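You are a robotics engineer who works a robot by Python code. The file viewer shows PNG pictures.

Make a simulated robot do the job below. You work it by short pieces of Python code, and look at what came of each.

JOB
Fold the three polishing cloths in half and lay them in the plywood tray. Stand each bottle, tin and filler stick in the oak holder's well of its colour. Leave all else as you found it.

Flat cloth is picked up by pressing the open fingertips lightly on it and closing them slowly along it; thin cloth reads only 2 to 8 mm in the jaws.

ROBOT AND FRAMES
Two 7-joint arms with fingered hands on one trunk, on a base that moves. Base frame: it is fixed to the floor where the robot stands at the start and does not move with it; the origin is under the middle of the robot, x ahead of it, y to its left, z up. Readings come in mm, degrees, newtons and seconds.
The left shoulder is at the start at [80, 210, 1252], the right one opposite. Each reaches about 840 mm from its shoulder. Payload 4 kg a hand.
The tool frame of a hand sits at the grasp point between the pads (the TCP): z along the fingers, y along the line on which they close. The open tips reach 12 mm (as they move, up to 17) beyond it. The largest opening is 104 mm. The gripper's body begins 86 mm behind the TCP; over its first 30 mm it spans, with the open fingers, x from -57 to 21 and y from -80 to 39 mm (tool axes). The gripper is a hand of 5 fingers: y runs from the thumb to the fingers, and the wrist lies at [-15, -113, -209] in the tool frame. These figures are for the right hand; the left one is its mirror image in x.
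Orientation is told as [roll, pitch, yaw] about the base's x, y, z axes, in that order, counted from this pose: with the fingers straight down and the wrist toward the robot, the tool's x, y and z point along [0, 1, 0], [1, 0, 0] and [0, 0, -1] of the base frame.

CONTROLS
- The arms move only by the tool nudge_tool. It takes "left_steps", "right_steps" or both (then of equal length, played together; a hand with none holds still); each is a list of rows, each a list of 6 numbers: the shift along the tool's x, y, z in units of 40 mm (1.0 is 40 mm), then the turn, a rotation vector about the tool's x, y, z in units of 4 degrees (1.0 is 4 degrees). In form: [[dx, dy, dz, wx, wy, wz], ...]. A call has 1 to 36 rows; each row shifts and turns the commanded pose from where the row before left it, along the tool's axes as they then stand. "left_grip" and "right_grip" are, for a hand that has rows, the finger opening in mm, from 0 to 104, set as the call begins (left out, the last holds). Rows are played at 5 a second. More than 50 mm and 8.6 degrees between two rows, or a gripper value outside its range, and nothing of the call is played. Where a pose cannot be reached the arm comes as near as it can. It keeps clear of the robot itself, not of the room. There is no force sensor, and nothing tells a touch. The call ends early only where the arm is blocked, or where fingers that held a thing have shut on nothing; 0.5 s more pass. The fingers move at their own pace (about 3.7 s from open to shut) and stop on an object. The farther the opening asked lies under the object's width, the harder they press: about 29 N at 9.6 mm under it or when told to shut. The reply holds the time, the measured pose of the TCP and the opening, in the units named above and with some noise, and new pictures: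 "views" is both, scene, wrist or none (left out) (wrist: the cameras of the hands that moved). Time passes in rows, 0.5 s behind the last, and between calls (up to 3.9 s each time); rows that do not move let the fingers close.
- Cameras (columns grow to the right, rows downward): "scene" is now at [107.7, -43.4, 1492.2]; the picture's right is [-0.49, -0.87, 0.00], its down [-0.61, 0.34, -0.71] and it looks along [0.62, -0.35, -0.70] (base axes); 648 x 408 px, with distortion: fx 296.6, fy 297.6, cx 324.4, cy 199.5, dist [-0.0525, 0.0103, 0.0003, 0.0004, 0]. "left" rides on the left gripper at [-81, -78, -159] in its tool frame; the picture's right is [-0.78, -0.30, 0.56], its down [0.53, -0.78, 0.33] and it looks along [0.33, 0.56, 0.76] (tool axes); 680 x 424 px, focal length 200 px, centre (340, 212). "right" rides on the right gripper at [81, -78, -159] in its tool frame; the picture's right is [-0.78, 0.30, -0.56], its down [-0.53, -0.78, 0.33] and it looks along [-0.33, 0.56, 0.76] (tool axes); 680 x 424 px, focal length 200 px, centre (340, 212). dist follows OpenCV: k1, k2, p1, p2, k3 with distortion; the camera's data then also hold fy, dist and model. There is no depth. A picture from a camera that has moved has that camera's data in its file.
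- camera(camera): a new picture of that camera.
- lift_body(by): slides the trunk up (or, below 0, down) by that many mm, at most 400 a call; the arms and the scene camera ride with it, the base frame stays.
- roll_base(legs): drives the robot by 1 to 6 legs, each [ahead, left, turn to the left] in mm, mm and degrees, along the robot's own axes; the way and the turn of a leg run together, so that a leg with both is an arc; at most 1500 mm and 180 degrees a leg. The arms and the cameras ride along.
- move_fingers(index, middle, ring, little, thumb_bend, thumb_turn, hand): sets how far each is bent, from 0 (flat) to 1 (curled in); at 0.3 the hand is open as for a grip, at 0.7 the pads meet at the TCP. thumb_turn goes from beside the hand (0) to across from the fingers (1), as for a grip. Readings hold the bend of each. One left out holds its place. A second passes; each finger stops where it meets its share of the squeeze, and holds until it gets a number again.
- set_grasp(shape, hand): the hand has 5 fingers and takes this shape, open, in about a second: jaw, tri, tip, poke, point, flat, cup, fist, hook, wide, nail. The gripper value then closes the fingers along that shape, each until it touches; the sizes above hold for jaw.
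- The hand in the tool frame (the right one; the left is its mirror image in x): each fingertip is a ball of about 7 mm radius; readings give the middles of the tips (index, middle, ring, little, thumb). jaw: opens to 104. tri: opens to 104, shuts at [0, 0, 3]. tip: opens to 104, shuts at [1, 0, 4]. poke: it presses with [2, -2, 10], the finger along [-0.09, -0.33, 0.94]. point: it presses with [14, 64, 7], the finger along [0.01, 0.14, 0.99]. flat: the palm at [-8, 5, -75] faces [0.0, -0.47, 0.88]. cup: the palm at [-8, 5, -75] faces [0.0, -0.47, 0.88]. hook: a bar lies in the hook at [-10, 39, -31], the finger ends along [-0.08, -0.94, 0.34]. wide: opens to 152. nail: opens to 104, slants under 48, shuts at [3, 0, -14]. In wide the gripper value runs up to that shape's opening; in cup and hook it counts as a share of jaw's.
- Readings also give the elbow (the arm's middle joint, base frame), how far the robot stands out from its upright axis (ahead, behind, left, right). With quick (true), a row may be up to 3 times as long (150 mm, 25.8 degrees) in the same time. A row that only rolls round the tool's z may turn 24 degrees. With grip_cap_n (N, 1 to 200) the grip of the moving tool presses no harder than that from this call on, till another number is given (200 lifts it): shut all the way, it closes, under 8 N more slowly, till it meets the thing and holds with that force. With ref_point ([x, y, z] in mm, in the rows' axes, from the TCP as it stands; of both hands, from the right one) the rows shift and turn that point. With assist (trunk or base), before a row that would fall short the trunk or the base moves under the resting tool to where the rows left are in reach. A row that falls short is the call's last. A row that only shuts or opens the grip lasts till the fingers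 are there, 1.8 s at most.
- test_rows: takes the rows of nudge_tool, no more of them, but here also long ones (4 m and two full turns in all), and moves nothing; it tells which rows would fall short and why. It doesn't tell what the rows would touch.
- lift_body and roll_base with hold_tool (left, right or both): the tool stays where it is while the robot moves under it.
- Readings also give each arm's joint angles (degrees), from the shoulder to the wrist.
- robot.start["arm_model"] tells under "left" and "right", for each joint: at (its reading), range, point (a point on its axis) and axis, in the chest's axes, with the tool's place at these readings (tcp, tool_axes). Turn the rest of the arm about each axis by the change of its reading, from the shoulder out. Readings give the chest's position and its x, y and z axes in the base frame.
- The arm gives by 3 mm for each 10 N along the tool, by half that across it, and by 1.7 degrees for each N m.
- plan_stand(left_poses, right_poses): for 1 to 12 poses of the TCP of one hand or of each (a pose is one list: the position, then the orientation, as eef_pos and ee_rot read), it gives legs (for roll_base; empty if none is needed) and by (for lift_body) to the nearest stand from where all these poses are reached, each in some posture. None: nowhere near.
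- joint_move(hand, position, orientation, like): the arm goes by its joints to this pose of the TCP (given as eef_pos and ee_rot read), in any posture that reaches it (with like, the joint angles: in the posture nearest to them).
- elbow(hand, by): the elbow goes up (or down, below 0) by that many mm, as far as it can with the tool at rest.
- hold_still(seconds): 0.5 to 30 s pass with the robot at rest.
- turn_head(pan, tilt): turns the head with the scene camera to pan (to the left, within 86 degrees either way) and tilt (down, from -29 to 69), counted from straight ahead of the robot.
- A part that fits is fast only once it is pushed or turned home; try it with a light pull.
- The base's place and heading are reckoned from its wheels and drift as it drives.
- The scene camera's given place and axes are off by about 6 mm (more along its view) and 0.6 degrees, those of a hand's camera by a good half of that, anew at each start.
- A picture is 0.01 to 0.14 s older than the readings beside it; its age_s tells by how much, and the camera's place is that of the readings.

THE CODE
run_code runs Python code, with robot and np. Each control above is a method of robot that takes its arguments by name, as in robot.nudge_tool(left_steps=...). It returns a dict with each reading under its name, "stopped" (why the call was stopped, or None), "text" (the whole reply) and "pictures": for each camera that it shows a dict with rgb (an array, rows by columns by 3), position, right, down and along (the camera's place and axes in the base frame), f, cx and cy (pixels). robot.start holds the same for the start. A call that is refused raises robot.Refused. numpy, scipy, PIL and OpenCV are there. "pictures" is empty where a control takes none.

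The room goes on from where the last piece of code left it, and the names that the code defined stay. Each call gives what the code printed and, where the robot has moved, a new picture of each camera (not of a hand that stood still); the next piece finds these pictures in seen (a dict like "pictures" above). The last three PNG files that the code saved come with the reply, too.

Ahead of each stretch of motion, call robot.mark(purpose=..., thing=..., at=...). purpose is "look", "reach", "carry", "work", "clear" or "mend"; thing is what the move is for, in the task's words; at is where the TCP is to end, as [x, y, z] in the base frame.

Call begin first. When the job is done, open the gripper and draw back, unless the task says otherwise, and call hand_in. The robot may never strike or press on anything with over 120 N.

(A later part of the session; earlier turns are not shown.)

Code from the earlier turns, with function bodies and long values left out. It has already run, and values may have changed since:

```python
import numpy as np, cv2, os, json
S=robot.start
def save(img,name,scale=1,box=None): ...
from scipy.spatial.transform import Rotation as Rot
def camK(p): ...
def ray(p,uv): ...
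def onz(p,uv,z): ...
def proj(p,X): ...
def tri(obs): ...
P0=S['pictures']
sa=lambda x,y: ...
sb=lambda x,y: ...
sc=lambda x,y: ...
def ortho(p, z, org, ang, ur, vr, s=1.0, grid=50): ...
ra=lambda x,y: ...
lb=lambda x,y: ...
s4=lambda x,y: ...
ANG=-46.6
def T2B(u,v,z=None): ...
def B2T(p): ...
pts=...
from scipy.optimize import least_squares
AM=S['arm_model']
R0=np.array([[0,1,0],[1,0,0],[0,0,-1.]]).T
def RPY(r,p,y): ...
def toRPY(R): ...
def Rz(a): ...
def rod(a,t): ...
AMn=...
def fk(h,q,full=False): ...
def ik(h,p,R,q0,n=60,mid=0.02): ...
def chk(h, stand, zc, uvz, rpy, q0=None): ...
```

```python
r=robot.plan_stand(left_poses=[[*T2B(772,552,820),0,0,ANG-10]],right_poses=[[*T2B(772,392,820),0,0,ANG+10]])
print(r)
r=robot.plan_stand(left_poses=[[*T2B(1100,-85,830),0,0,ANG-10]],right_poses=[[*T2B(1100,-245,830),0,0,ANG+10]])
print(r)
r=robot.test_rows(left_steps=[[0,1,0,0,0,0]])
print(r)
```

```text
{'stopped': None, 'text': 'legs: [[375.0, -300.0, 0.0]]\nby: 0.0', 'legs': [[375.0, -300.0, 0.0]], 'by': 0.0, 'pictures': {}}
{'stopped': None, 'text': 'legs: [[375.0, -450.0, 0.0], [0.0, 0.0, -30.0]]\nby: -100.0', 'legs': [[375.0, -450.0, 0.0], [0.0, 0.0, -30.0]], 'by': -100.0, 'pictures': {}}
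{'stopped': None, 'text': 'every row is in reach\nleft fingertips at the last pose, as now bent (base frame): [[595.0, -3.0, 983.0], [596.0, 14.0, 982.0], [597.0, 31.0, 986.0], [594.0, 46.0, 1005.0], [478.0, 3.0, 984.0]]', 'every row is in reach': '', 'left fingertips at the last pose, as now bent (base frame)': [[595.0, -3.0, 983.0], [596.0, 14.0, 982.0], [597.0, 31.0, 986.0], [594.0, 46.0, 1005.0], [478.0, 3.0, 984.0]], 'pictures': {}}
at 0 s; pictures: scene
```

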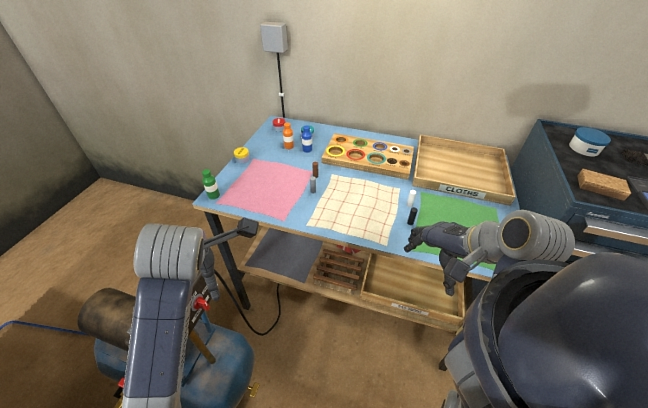

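```python
def snap(c,n=4):
    ps=[robot.camera(camera=c)['pictures'][c] for i in range(n)]
    p=dict(ps[0]); p['rgb']=np.clip(np.mean([q['rgb'].astype(float) for q in ps],0)+.5,0,255).astype(np.uint8)
    for k in('position','right','down','along'): p[k]=np.mean([q[k] for q in ps],0)
    return p
V={}
V[0]={c:snap(c) for c in('scene','left','right')}
LAST=dict(S)
def upd(r):
    for k,v in r.items():
        if k not in('pictures','text'): LAST[k]=v
    return r
def leg_to(xy,head):
    x,y,h=LAST['robot x, y, heading']; d=Rz(h)[:2,:2].T@(np.array(xy)-[x,y]); t=np.radians(head-h)
    if abs(t)>1e-4: d=Rz(-np.degrees(t)/2)[:2,:2]@d*(t/2)/np.sin(t/2)
    return [float(d[0]),float(d[1]),float(head-h)]
leg=leg_to(T2B(375,55),-16); print(leg)
robot.mark(purpose='reach',thing='pink polishing cloth',at=[*map(float,T2B(772,472)),820.])
r=upd(robot.roll_base(legs=[leg])); print(r['text'])
print(B2T(r['robot x, y, heading'][:2]))
```

```text
[324.98336081751575, -192.92521213713556, -15.9]
t: 3.0
left_eef_pos: [779.7, -368.6, 985.6]
left_ee_rot: [0.1, 0.1, -15.5]
left_grip_width: 103.7
left_shape: jaw
left_bend: [0.3, 0.3, 0.3, 0.3, 0.3, 0.97]
left_fingertips: [[-6.1, 57.8, 2.3], [10.2, 59.4, 4.0], [27.8, 60.4, -0.2], [43.4, 56.8, -19.5], [-0.2, -59.0, 2.0]]
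left_joint angles: [-27.9, 32.2, -6.0, 98.2, -16.6, -98.1, 26.7]
left_elbow: [538.0, -153.0, 987.0]
right_eef_pos: [482.4, -695.7, 978.3]
right_ee_rot: [0.1, 0.1, -15.4]
right_grip_width: 103.7
right_shape: jaw
right_bend: [0.3, 0.3, 0.3, 0.3, 0.3, 0.97]
right_fingertips: [[5.7, 57.7, 2.5], [-11.2, 59.2, 4.1], [-27.7, 59.1, -0.3], [-43.6, 56.5, -19.3], [0.1, -59.3, 2.3]]
right_joint angles: [100.0, 13.7, -41.0, 127.1, 42.4, -108.6, -33.6]
right_elbow: [284.0, -507.0, 957.0]
trunk travel left (down, up): [-627.0, 213.0]
robot x, y, heading: [298.4, -240.1, -15.6]
stands out: [570.0, 270.0, 300.0, 460.0]
chest position: [301.3, -239.3, 1251.5]
chest axes: [[0.9638, -0.2668, -0.0017], [0.2668, 0.9638, 0.001], [0.0014, -0.0015, 1.0]]
head pan, tilt: [-29.1, 44.3]
[379.5  51.8]
at 3 s; pictures: scene, right, left
```

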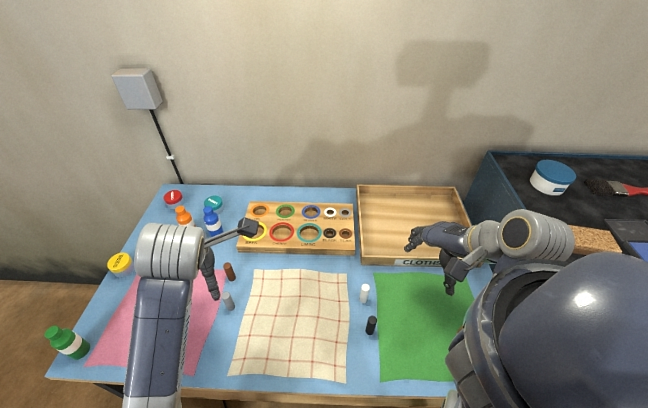

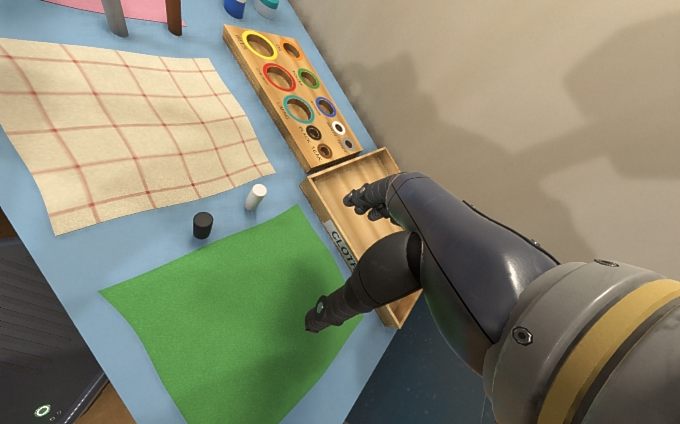

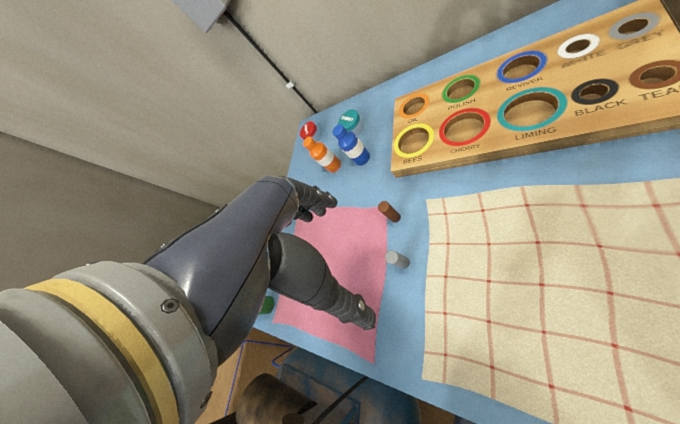

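```python
def snap(c,n=4):
    rs=[robot.camera(camera=c) for i in range(n)]; ps=[r['pictures'][c] for r in rs]
    p=dict(ps[0]); p['rgb']=np.clip(np.mean([q['rgb'].astype(float) for q in ps],0)+.5,0,255).astype(np.uint8)
    for k in('position','right','down','along'): p[k]=np.mean([q[k] for q in ps],0)
    p['cam']=c
    return p
for c in V[0]: V[0][c]['cam']=c
V[1]={c:snap(c) for c in('scene','left','right')}
print(robot.camera(camera='left')['text'])
for n,c in zip('abc',('scene','left','right')):
    save(ortho(V[1][c],810,(0,0),ANG,(600,1250),(-400,720),1.4,50),n+'.png')
```

```text
taken
at 3 s; pictures: a.png, b.png, c.png
```

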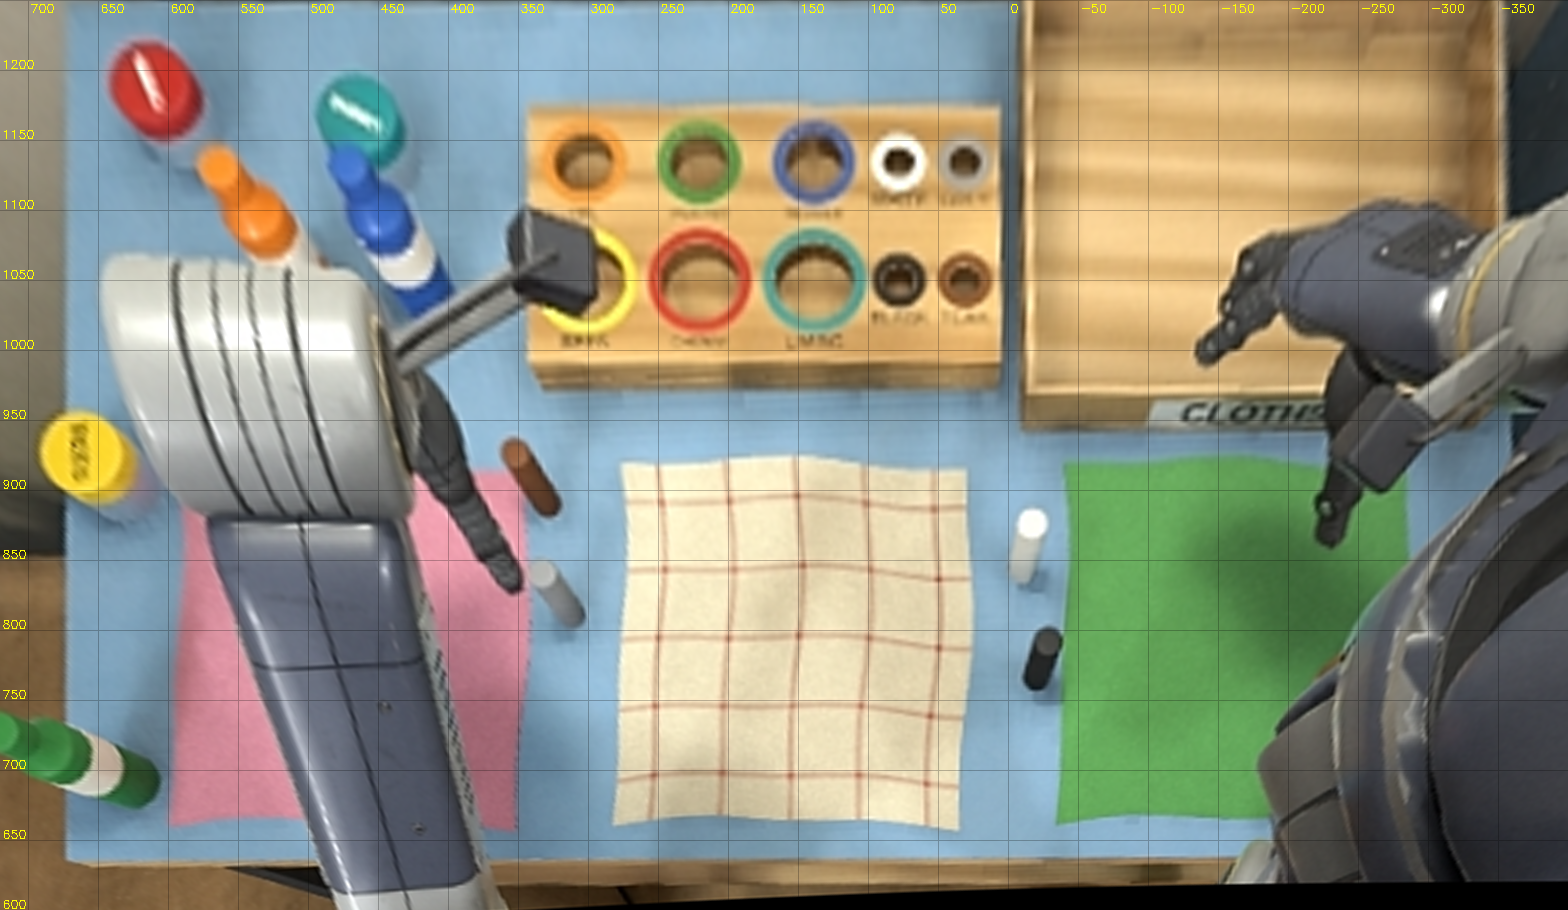

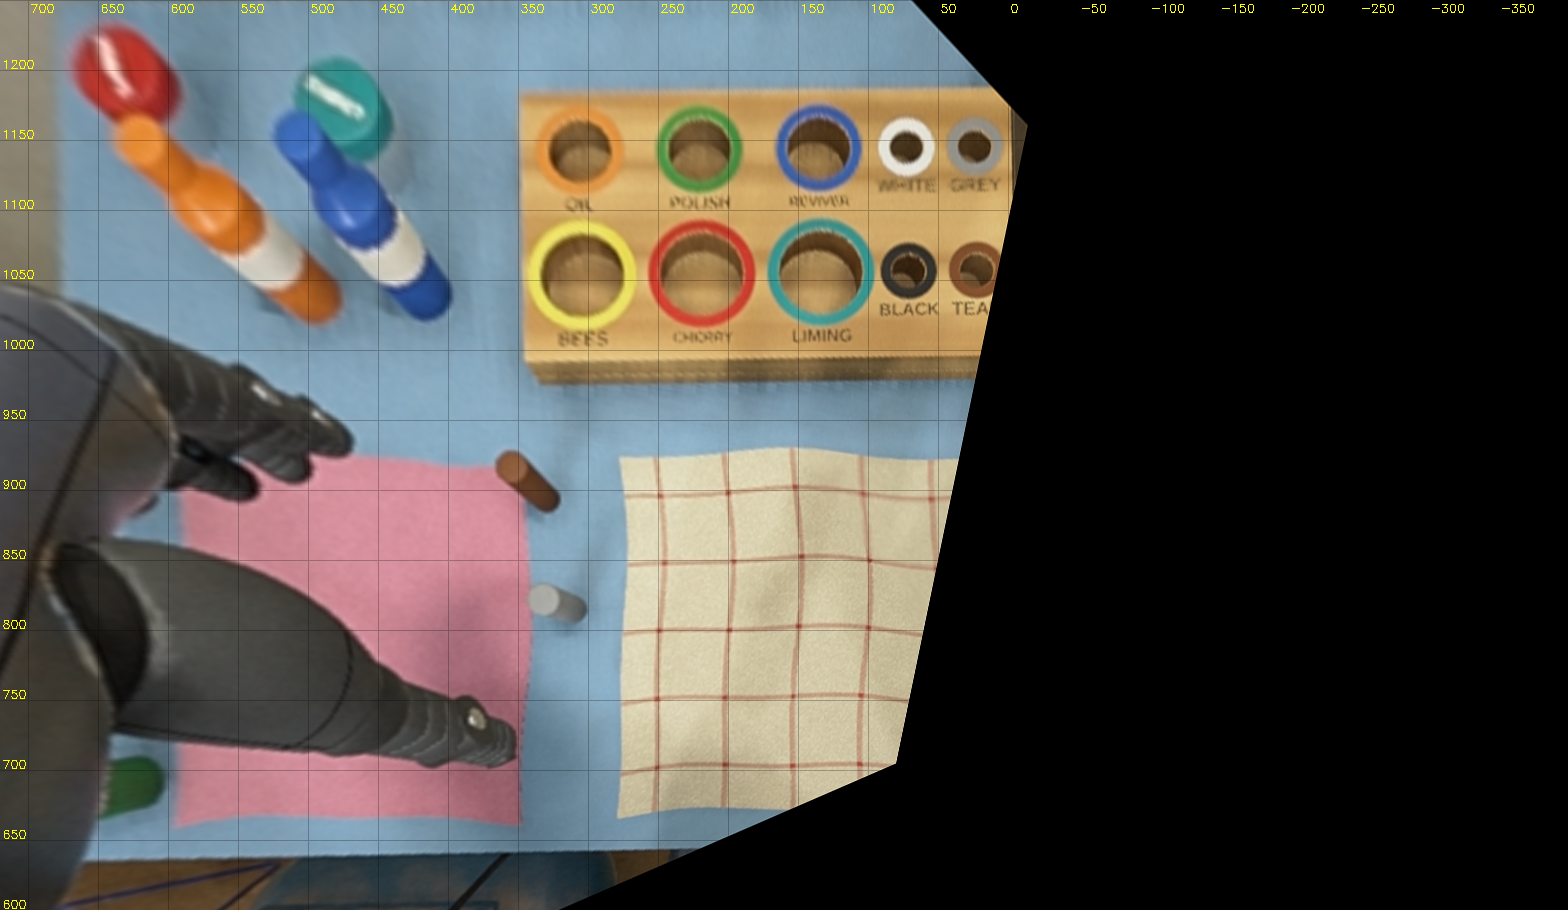

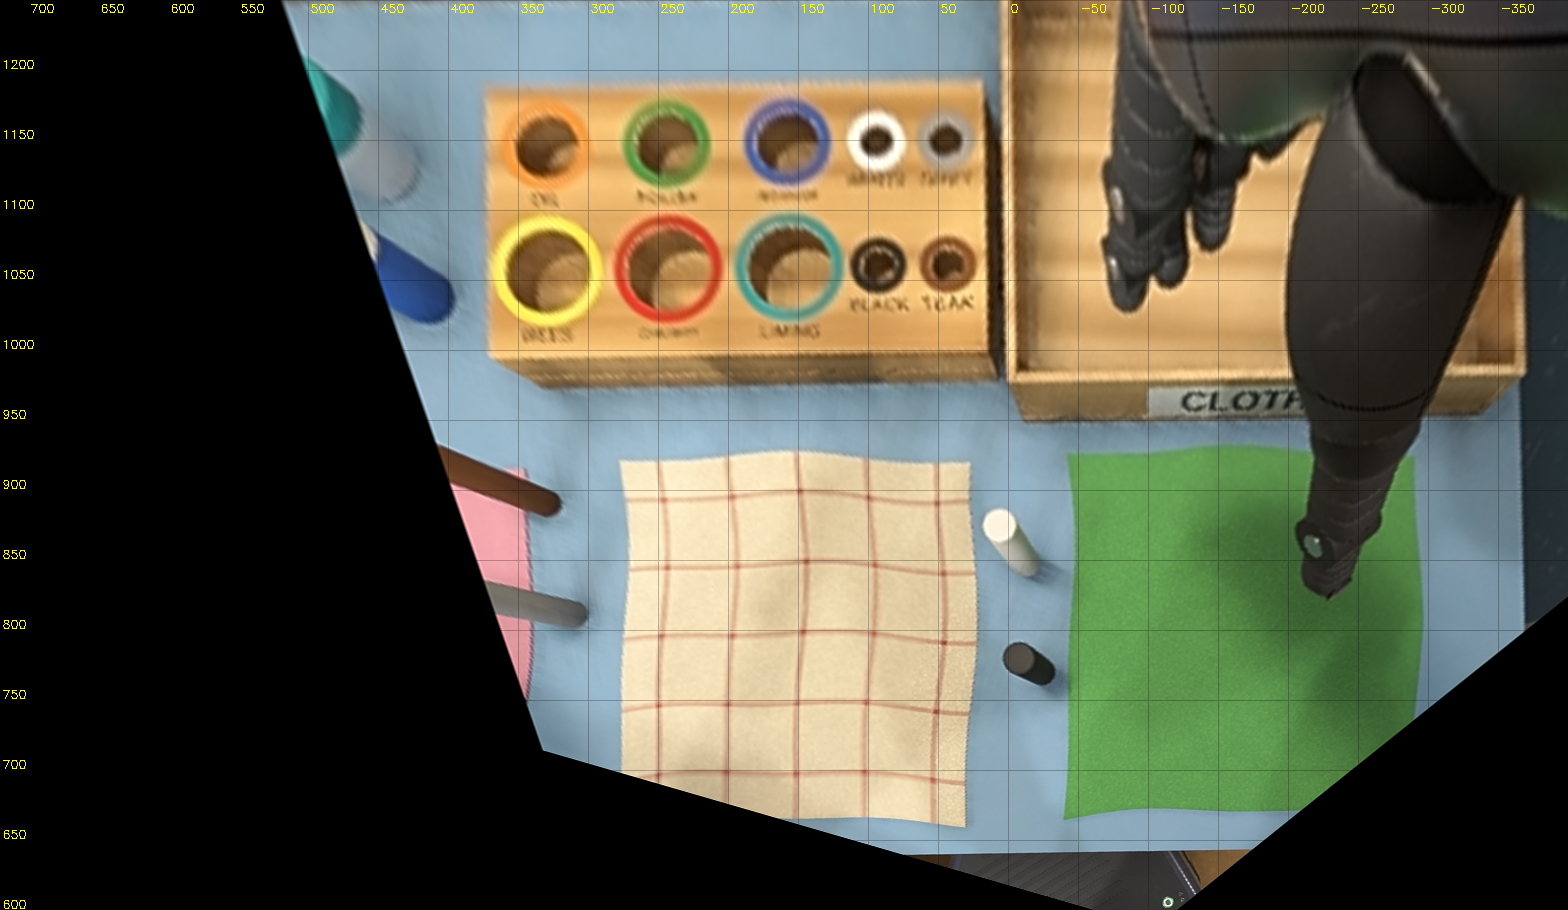

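```python
from scipy.ndimage import map_coordinates, gaussian_filter
def sample(p,X):
    X=np.asarray(X,float); uv=proj(p,X.reshape(-1,3))
    im=p['rgb'].astype(np.float32)
    out=np.stack([map_coordinates(im[...,k],[uv[:,1],uv[:,0]],order=3 if False else 1,mode='constant',cval=np.nan) for k in range(3)],-1)
    return out.reshape(X.shape[:-1]+(3,))
def ringfit(p,c0,z,Ro,search=12,w=3.0):
    # finds outer edge of a ring/disc of radius Ro on plane z near c0 (base xy)
    th=np.linspace(0,2*np.pi,48,endpoint=False); D=np.c_[np.cos(th),np.sin(th)]
    def pts(c,r): 
        xy=c[...,None,:]+r*D; return np.concatenate([xy,np.full(xy.shape[:-1]+(1,),z)],-1)
    c=np.array(c0[:2],float)
    if search>0:
        g=np.arange(-search,search+.1,1.5); C=c+np.stack(np.meshgrid(g,g),-1).reshape(-1,2)
        a=sample(p,pts(C,Ro-w)); b=sample(p,pts(C,Ro+w)); d=a-b
        sc=np.linalg.norm(np.nanmean(d,1),axis=-1)-0.5*np.nanmean(np.linalg.norm(a-np.nanmean(a,1,keepdims=True),axis=-1),1)
        sc[np.isnan(d).any((1,2))]=-1e9; c=C[np.argmax(sc)]
        if sc.max()<-1e8: return None
    R=Ro
    for it in range(3):
        rr=np.arange(R-w-1,R+w+1.01,.25); prof=np.stack([sample(p,pts(c,r)) for r in rr],1)
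        if np.isnan(prof).any(): return None
        dirc=np.median(prof[:,2:6].mean(1)-prof[:,-4:].mean(1),0); con=np.linalg.norm(dirc); dirc/=con
        s=prof@dirc; hi=np.median(s[:,:6].max(1)); lo=np.median(s[:,-4:].mean(1)); mid=(hi+lo)/2
        e=[];k=[]
        for i in range(len(th)):
            j=np.where((s[i,:-1]>=mid)&(s[i,1:]<mid))[0]
            if len(j): j=j[np.argmin(abs(rr[j]-R))]; e.append(rr[j]+.25*(s[i,j]-mid)/(s[i,j]-s[i,j+1]));k.append(i)
        if len(e)<20: return None
        e=np.array(e);A=np.c_[D[k],np.ones(len(k))]
        x=least_squares(lambda x:A@x-e,[0,0,R],loss='soft_l1',f_scale=.4).x; c=c+x[:2]; R=x[2]
    return np.r_[c,z],R,float(np.std(A@x-e)),len(e)
W0={'orange':(1104,298,30),'green':(1104,219,30),'blue':(1104,141,30),'white':(1104,84,20),'grey':(1104,39,20),
    'yellow':(1024,298,36),'red':(1024,219,36),'teal':(1024,141,36),'black':(1024,84,20),'brown':(1024,39,20)}
for n,c in zip('abc',('scene','left','right')):
    save(ortho(V[1][c],845,(0,0),ANG,(950,1180),(-30,370),3.5,50),n+'.png')
```

```text
at 3 s; pictures: a.png, b.png, c.png
```

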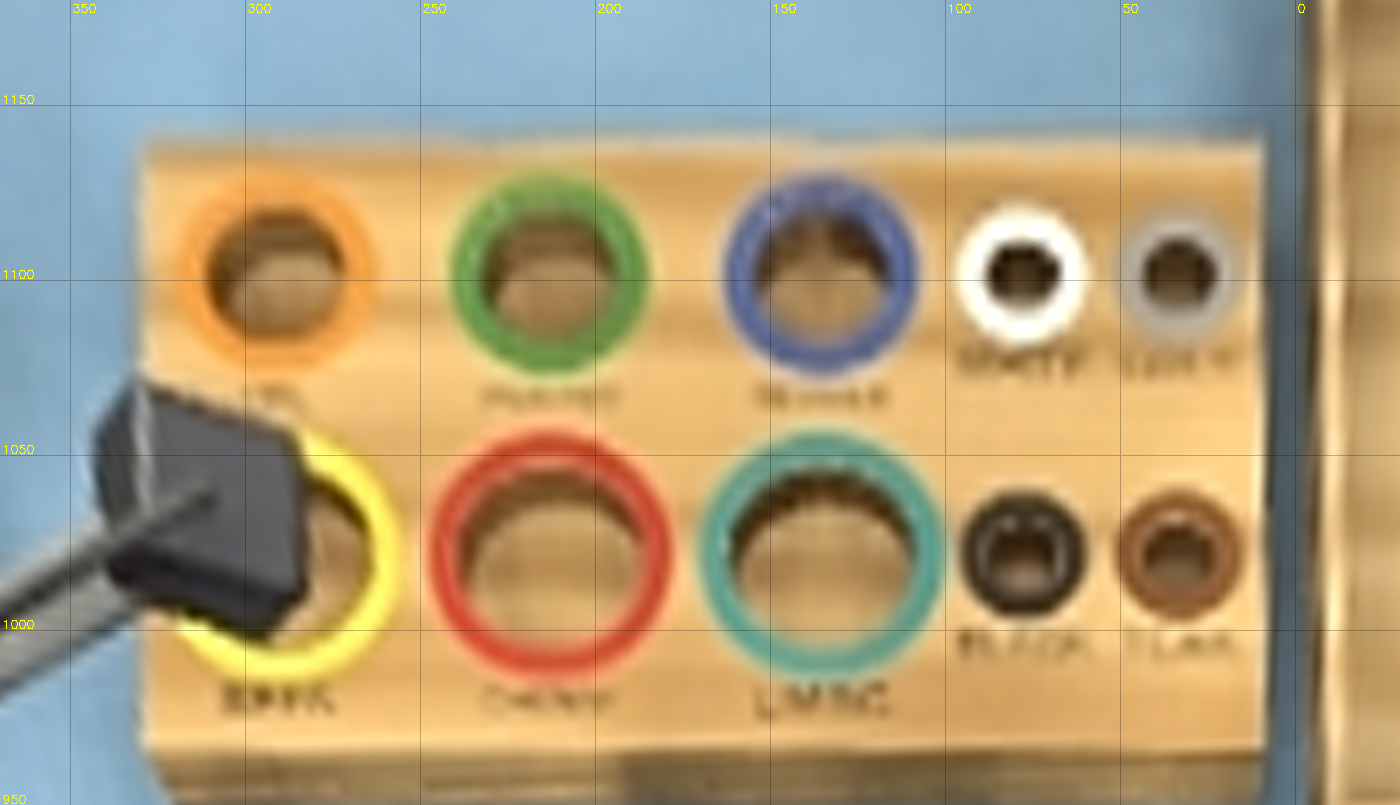

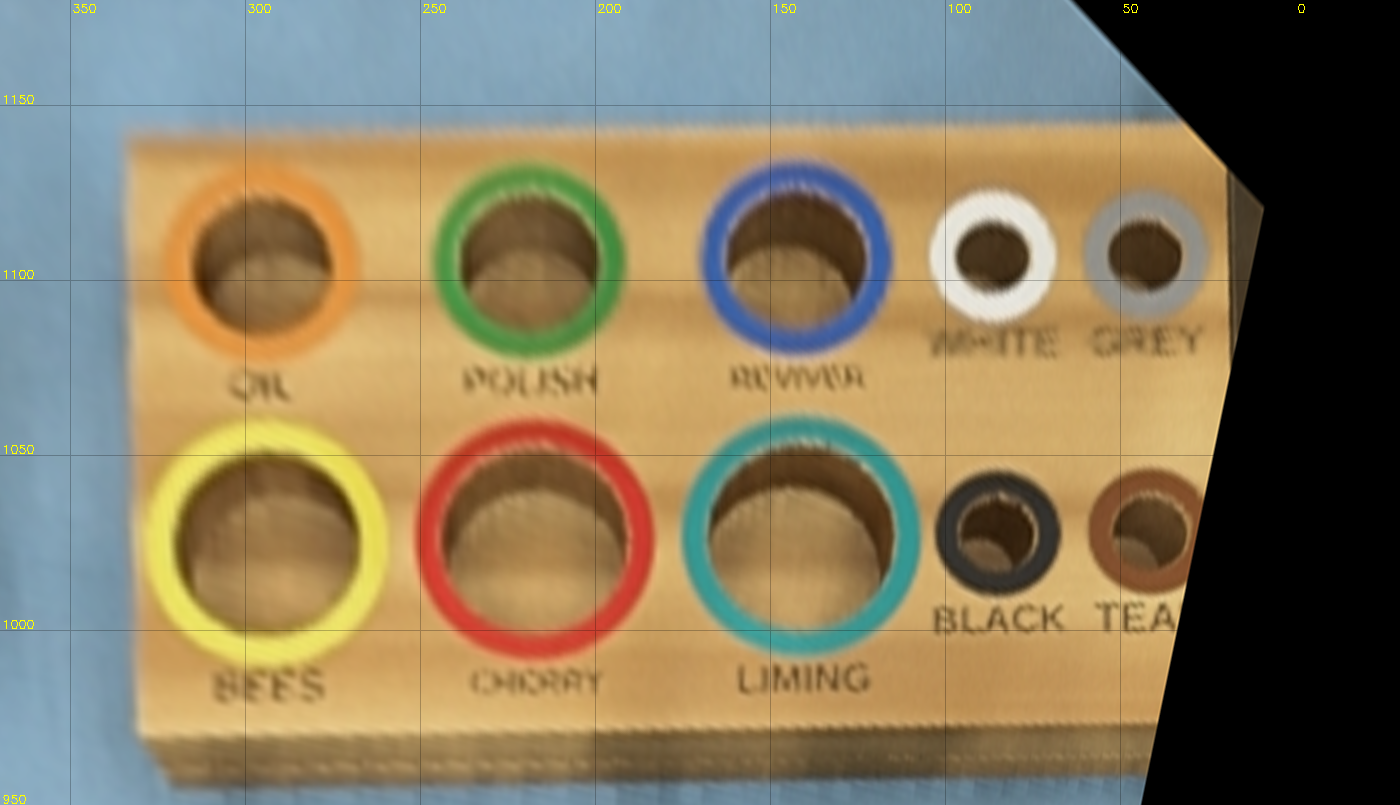

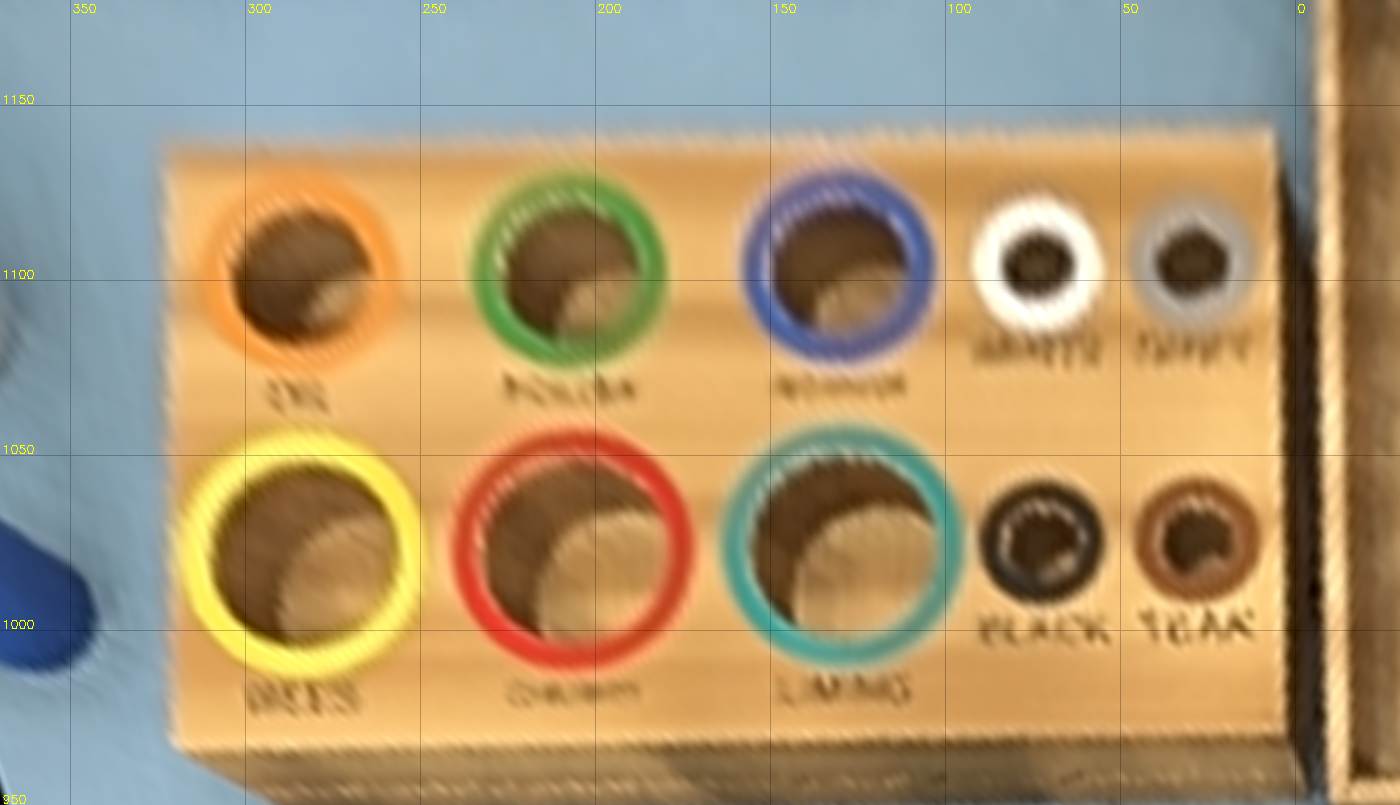

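```python
W0={'orange':(1107,293,28),'green':(1107,215,28),'blue':(1107,138,28),'white':(1107,80,18.3),'grey':(1107,35,18.3),
    'yellow':(1027,293,35),'red':(1027,215,35),'teal':(1027,138,35),'black':(1027,80,18.3),'brown':(1027,35,18.3)}
OBS=[] # (view key, cam, point name, uv, sigma)
def det_rings(k,c,off=(0,0),z=840,skip=(),search=9,pic=None):
    p=pic or V[k][c]; out={}
    for n,(u,v,R) in W0.items():
        if n in skip: continue
        f=ringfit(p,T2B(u+off[0],v+off[1]),z,R,search)
        if f is None: continue
        ok=f[2]<0.9 and abs(f[1]-R)<1.6 and f[3]>=36
        print(k,c,n,B2T(f[0])[:2],round(f[1],1),round(f[2],2),f[3],'' if ok else 'REJ')
        if ok: out[n]=proj(p,f[0])[0]
    return out
def crossfit(p,c0,z,search=12):
    g=np.arange(-30,30.1,.5); U,W=np.meshgrid(g,g,indexing='ij')
    eu=T2B(1,0,0);ev=T2B(0,1,0)
    X=np.r_[c0[:2],z]+U[...,None]*eu+W[...,None]*ev
    im=sample(p,X)
    if np.isnan(im[20:-20,20:-20]).any(): return None
    s=(im[...,0]-im[...,1])/(im[...,0]+1); s=np.nan_to_num(s,nan=np.nanmedian(s)); s=gaussian_filter(s,1.5)-gaussian_filter(s,8)
    a=gaussian_filter(s,(10,0)); b=gaussian_filter(s,(0,10)); sc=np.maximum(a,0)*np.maximum(b,0)
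    sc[(abs(U)>search)|(abs(W)>search)]=0
    i,j=np.unravel_index(np.argmax(sc),sc.shape)
    def sub(y): return 0.5*(y[0]-y[2])/(y[0]-2*y[1]+y[2]-1e-12)
    di=sub(sc[i-1:i+2,j]);dj=sub(sc[i,j-1:j+2])
    return np.r_[c0[:2],z]+(g[i]+.5*di)*eu+(g[j]+.5*dj)*ev, float(np.sqrt(sc[i,j]))
CU=[697,746,795,845,894];CV=[250,201,152,103,53]
def det_cross(k,c,off=(0,0)):
    p=V[k][c];out={}
    for i,u in enumerate(CU):
        for j,v in enumerate(CV):
            f=crossfit(p,T2B(u+off[0],v+off[1]),810,13)
            if f is not None: out['x%d%d'%(i,j)]=(proj(p,f[0])[0],f[1],B2T(f[0])[:2]-[u,v])
    return out
for k,c,off,skip in [(1,'scene',(0,0),('yellow',)),(1,'left',(0,0),()),(1,'right',(0,0),()),(0,'scene',(-17,3),()),(0,'right',(-15,3),('black','brown','grey'))]:
    for n,uv in det_rings(k,c,off,skip=skip).items(): OBS.append((k,c,'w_'+n,uv,.3))
for k,c,off in [(1,'scene',(0,0)),(1,'left',(3,0)),(1,'right',(0,-2)),(0,'scene',(-17,3)),(0,'right',(-15,3)),(0,'left',(-12,3))]:
    d=det_cross(k,c,off); med=np.median([x[1] for x in d.values()]); print(k,c,len(d),med)
    for n,x in d.items():
        if .55*med<x[1]<1.8*med: OBS.append((k,c,n,x[0],.3))
print(len(OBS))
```

```text
1 scene orange [1106.8  292.7] 28.5 1.17 45 REJ
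1 scene green [1106.3  213.9] 28.2 0.37 48 
1 scene blue [1106.4  135.8] 28.2 0.38 48 
1 scene white [1106.1   78.2] 19.0 0.25 48 
1 scene grey [1105.7   33. ] 18.3 0.35 44 
1 scene red [1025.5  213.9] 35.0 0.3 48 
1 scene teal [1025.3  135.5] 35.4 0.43 47 
1 scene black [1025.7   77.9] 18.3 0.24 48 
1 scene brown [1025.6   33. ] 18.7 0.39 48 
1 left orange [1110.6  297. ] 28.6 1.24 46 REJ
1 left green [1110.9  218.9] 27.9 0.21 48 
1 left blue [1111.8  141.5] 27.9 0.17 48 
1 left white [1112.3   84.5] 18.6 0.2 48 
1 left grey [1112.8   40.1] 18.3 0.22 48 
1 left yellow [1029.   295.5] 35.3 0.4 48 
1 left red [1030.2  217.6] 34.7 0.15 48 
1 left teal [1031.1  140.1] 34.7 0.12 48 
1 left black [1031.9   83.1] 18.2 0.12 48 
1 right orange [1108.5  291.2] 28.7 1.35 45 REJ
1 right green [1109.   212.3] 28.0 0.45 48 
1 right blue [1110.2  134.2] 27.9 0.32 48 
1 right white [1110.8   76.7] 18.9 0.32 48 
1 right grey [1111.1   31.2] 18.0 0.28 48 
1 right yellow [1026.8  290.1] 35.4 0.5 48 
1 right red [1028.   211.5] 34.9 0.23 48 
1 right teal [1029.   133.1] 35.0 0.3 48 
1 right black [1030.2   75.5] 18.1 0.27 48 
1 right brown [1030.9   30.4] 18.4 0.38 48 
0 scene orange [1085.   288.7] 25.0 1.27 46 REJ
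0 scene green [1086.1  211.2] 27.6 0.74 48 
0 scene blue [1086.6  133.3] 27.7 0.76 48 
0 scene white [1085.8   76.2] 19.4 0.5 48 
0 scene yellow [1006.6  288.6] 35.7 0.85 46 
0 scene red [1005.2  211.1] 35.0 0.86 46 
0 scene teal [1004.8  132.7] 34.1 0.94 44 REJ
0 scene black [1006.1   75.4] 17.9 0.49 48 
0 scene brown [1006.2   30.7] 17.7 0.61 48 
0 right orange [1089.   291.8] 23.2 0.71 43 REJ
0 right green [1091.8  214.4] 27.0 1.11 48 REJ
0 right blue [1093.2  136.3] 27.3 0.86 48 
0 right white [1093.9   79.1] 18.9 0.8 48 
0 right yellow [1010.7  291.3] 34.9 1.3 45 REJ
0 right red [1010.3  213.1] 34.6 1.07 43 REJ
0 right teal [1011.7  134.8] 34.8 1.27 39 REJ
1 scene 25 0.045812029391527176
1 left 18 0.09275830164551735
1 right 23 0.0654003918170929
0 scene 25 0.025799185037612915
0 right 25 0.021872295066714287
0 left 5 0.05497750639915466
153
at 3 s; pictures: none, as the robot has not moved
```

```python
from scipy.sparse import lil_matrix
STAND={0:0,1:1}  # view -> stand ; stand 1 is the reference
CAL={c:np.zeros(6) for c in('scene','left','right')}
def projRC(p,R,c,X):
    K,d,_,_=p['_k']; Y=(X-c)@R.T; x=Y[:,0]/Y[:,2];y=Y[:,1]/Y[:,2];r2=x*x+y*y;k=1+d[0]*r2+d[1]*r2*r2
    return np.c_[K[0,0]*(x*k+2*d[2]*x*y+d[3]*(r2+2*x*x))+K[0,2],K[1,1]*(y*k+d[2]*(r2+2*y*y)+2*d[3]*x*y)+K[1,2]]
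def corr(p,cal=None):
    cal=CAL[p['cam']] if cal is None else cal
    K,d,R,c=camK(p); R2=Rot.from_rotvec(np.radians(cal[:3])).as_matrix()@R; q=dict(p)
    q['position']=c+R.T@cal[3:]; q['right'],q['down'],q['along']=R2; return q
PTS={};SOFF={}
def BA(verbose=True):
    names=sorted({o[2] for o in OBS}); names=[n for n in names if sum(o[2]==n for o in OBS)>=2]; ix={n:i for i,n in enumerate(names)}
    pics=sorted({(o[0],o[1]) for o in OBS},key=str); stands=sorted({STAND[k] for k,c in pics}-{1})
    ob={pc:[o for o in OBS if (o[0],o[1])==pc and o[2] in ix] for pc in pics}
    for k,c in pics: V[k][c]['_k']=camK(V[k][c])
    X0=np.array([PTS[n] if n in PTS else tri([(V[o[0]][o[1]],o[3]) for o in OBS if o[2]==n])[0] for n in names])
    cams=['scene','left','right']; n1=18;n2=n1+3*len(stands);n3=n2+6*len(pics)
    x0=np.r_[np.concatenate([CAL[c] for c in cams]),np.concatenate([SOFF.get(s,np.zeros(3)) for s in stands]+[[]]),np.zeros(6*len(pics)),X0.ravel()]
    iw=[ix[n] for n in names if n.startswith('w_')]; ic=[ix[n] for n in names if n.startswith('x')]
    def f(x,det=False):
        X=x[n3:].reshape(-1,3); res=[];dd={}
        for j,(k,c) in enumerate(pics):
            p=V[k][c];_,_,R,cc=p['_k']; cal=x[6*cams.index(c):][:6]+x[n2+6*j:][:6]
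            R2=Rot.from_rotvec(np.radians(cal[:3])).as_matrix()@R; c2=cc+R.T@cal[3:]
            Y=X[[ix[o[2]] for o in ob[(k,c)]]]
            if STAND[k]!=1:
                so=x[n1+3*stands.index(STAND[k]):][:3]; piv=T2B(1000,150,0); Y=(Y-piv)@Rz(so[2]).T+piv+[so[0],so[1],0]
            e=projRC(p,R2,c2,Y)-np.array([o[3] for o in ob[(k,c)]]); dd[(k,c)]=e
            res.append((e/np.array([o[4] for o in ob[(k,c)]])[:,None]).ravel())
        if det: return dd
        e=np.concatenate(res); e=np.sign(e)*np.sqrt(2*np.log1p(e*e/2))
        pr=[x[:6]/[.4,.4,.4,4,4,6],x[6:12]/[.25,.25,.25,2.2,2.2,3.5],x[12:18]/[.25,.25,.25,2.2,2.2,3.5],x[n1:n2]/40,x[n2:n3]/np.tile([.06,.06,.06,.5,.5,.5],len(pics)),
            (X[iw,2]-X[iw,2].mean())/.1,(X[ic,2]-X[ic,2].mean())/.7]
        return np.concatenate([e]+pr)
    s=least_squares(f,x0,method='lm' if len(x0)<0 else 'trf',max_nfev=60); x=s.x
    cov=np.linalg.inv(s.jac.T@s.jac); sd=np.sqrt(np.diag(cov))
    for i,c in enumerate(cams): CAL[c]=x[6*i:6*i+6]; print(c,np.array2string(CAL[c],precision=2),np.array2string(sd[6*i:6*i+6],precision=2))
    for i,st in enumerate(stands): SOFF[st]=x[n1+3*i:][:3]; print('stand',st,np.array2string(SOFF[st],precision=2))
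    X=x[n3:].reshape(-1,3)
    for n in names: PTS[n]=X[ix[n]]
    print('well z',X[iw,2].mean(),'cloth z',X[ic,2].mean(),'sd',sd[n3:].reshape(-1,3)[iw].mean(0))
    for pc,e in f(x,True).items(): print(pc,len(e),np.round(np.median(np.linalg.norm(e,axis=1)),2),np.round(np.linalg.norm(e,axis=1).max(),2))
    if verbose:
        for n in names:
            if not n.startswith('x'): print(n,B2T(PTS[n]))
BA()
print(np.array([[PTS['x%d%d'%(i,j)][2] for j in range(5)] for i in range(5)]))
```

```text
scene [-0.35  0.19  0.62  2.3  -0.37 -1.  ] [0.13 0.17 0.16 2.42 2.21 3.92]
left [-0.05 -0.21 -0.12 -0.82  0.01 -2.02] [0.14 0.18 0.14 1.82 1.66 2.66]
right [-0.02 -0.24 -0.04 -0.7  -0.14  2.97] [0.14 0.11 0.15 1.67 1.93 2.29]
stand 0 [-2.54  7.13  0.12]
well z 833.7026964818056 cloth z 806.4190198634792 sd [3.9 2.7 4.3]
(0, 'left') 5 0.04 0.07
(0, 'right') 25 0.11 5.35
(0, 'scene') 32 0.09 5.91
(1, 'left') 26 0.05 0.14
(1, 'right') 32 0.05 0.13
(1, 'scene') 33 0.05 0.23
w_black [1037.6   77.6  833.7]
w_blue [1119.6  137.4  833.7]
w_brown [1038.5   32.   833.7]
w_green [1118.5  216.8  833.7]
w_grey [1120.5   33.   833.7]
w_red [1035.8  215.8  833.7]
w_teal [1036.7  136.2  833.7]
w_white [1120.    78.8  833.7]
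w_yellow [1034.8  295.5  833.7]
[[806.4 807.  806.4 806.3 806.6]
 [806.6 806.3 806.4 806.3 806.2]
 [806.3 806.5 806.3 806.5 806.4]
 [806.4 806.4 806.4 806.4 806.5]
 [806.4 806.3 806.2 806.4 806.4]]
at 3 s; pictures: none, as the robot has not moved
```

```python
ZT=805
for n,c in zip('abc',('scene','left','right')):
    save(ortho(corr(V[1][c]),806,(0,0),ANG,(620,1280),(-400,720),1.4,50),n+'.png')
save(V[1]['left']['rgb'],'b.png',5,(250,95,450,290))
```

```text
at 3 s; pictures: a.png, c.png, b.png
```

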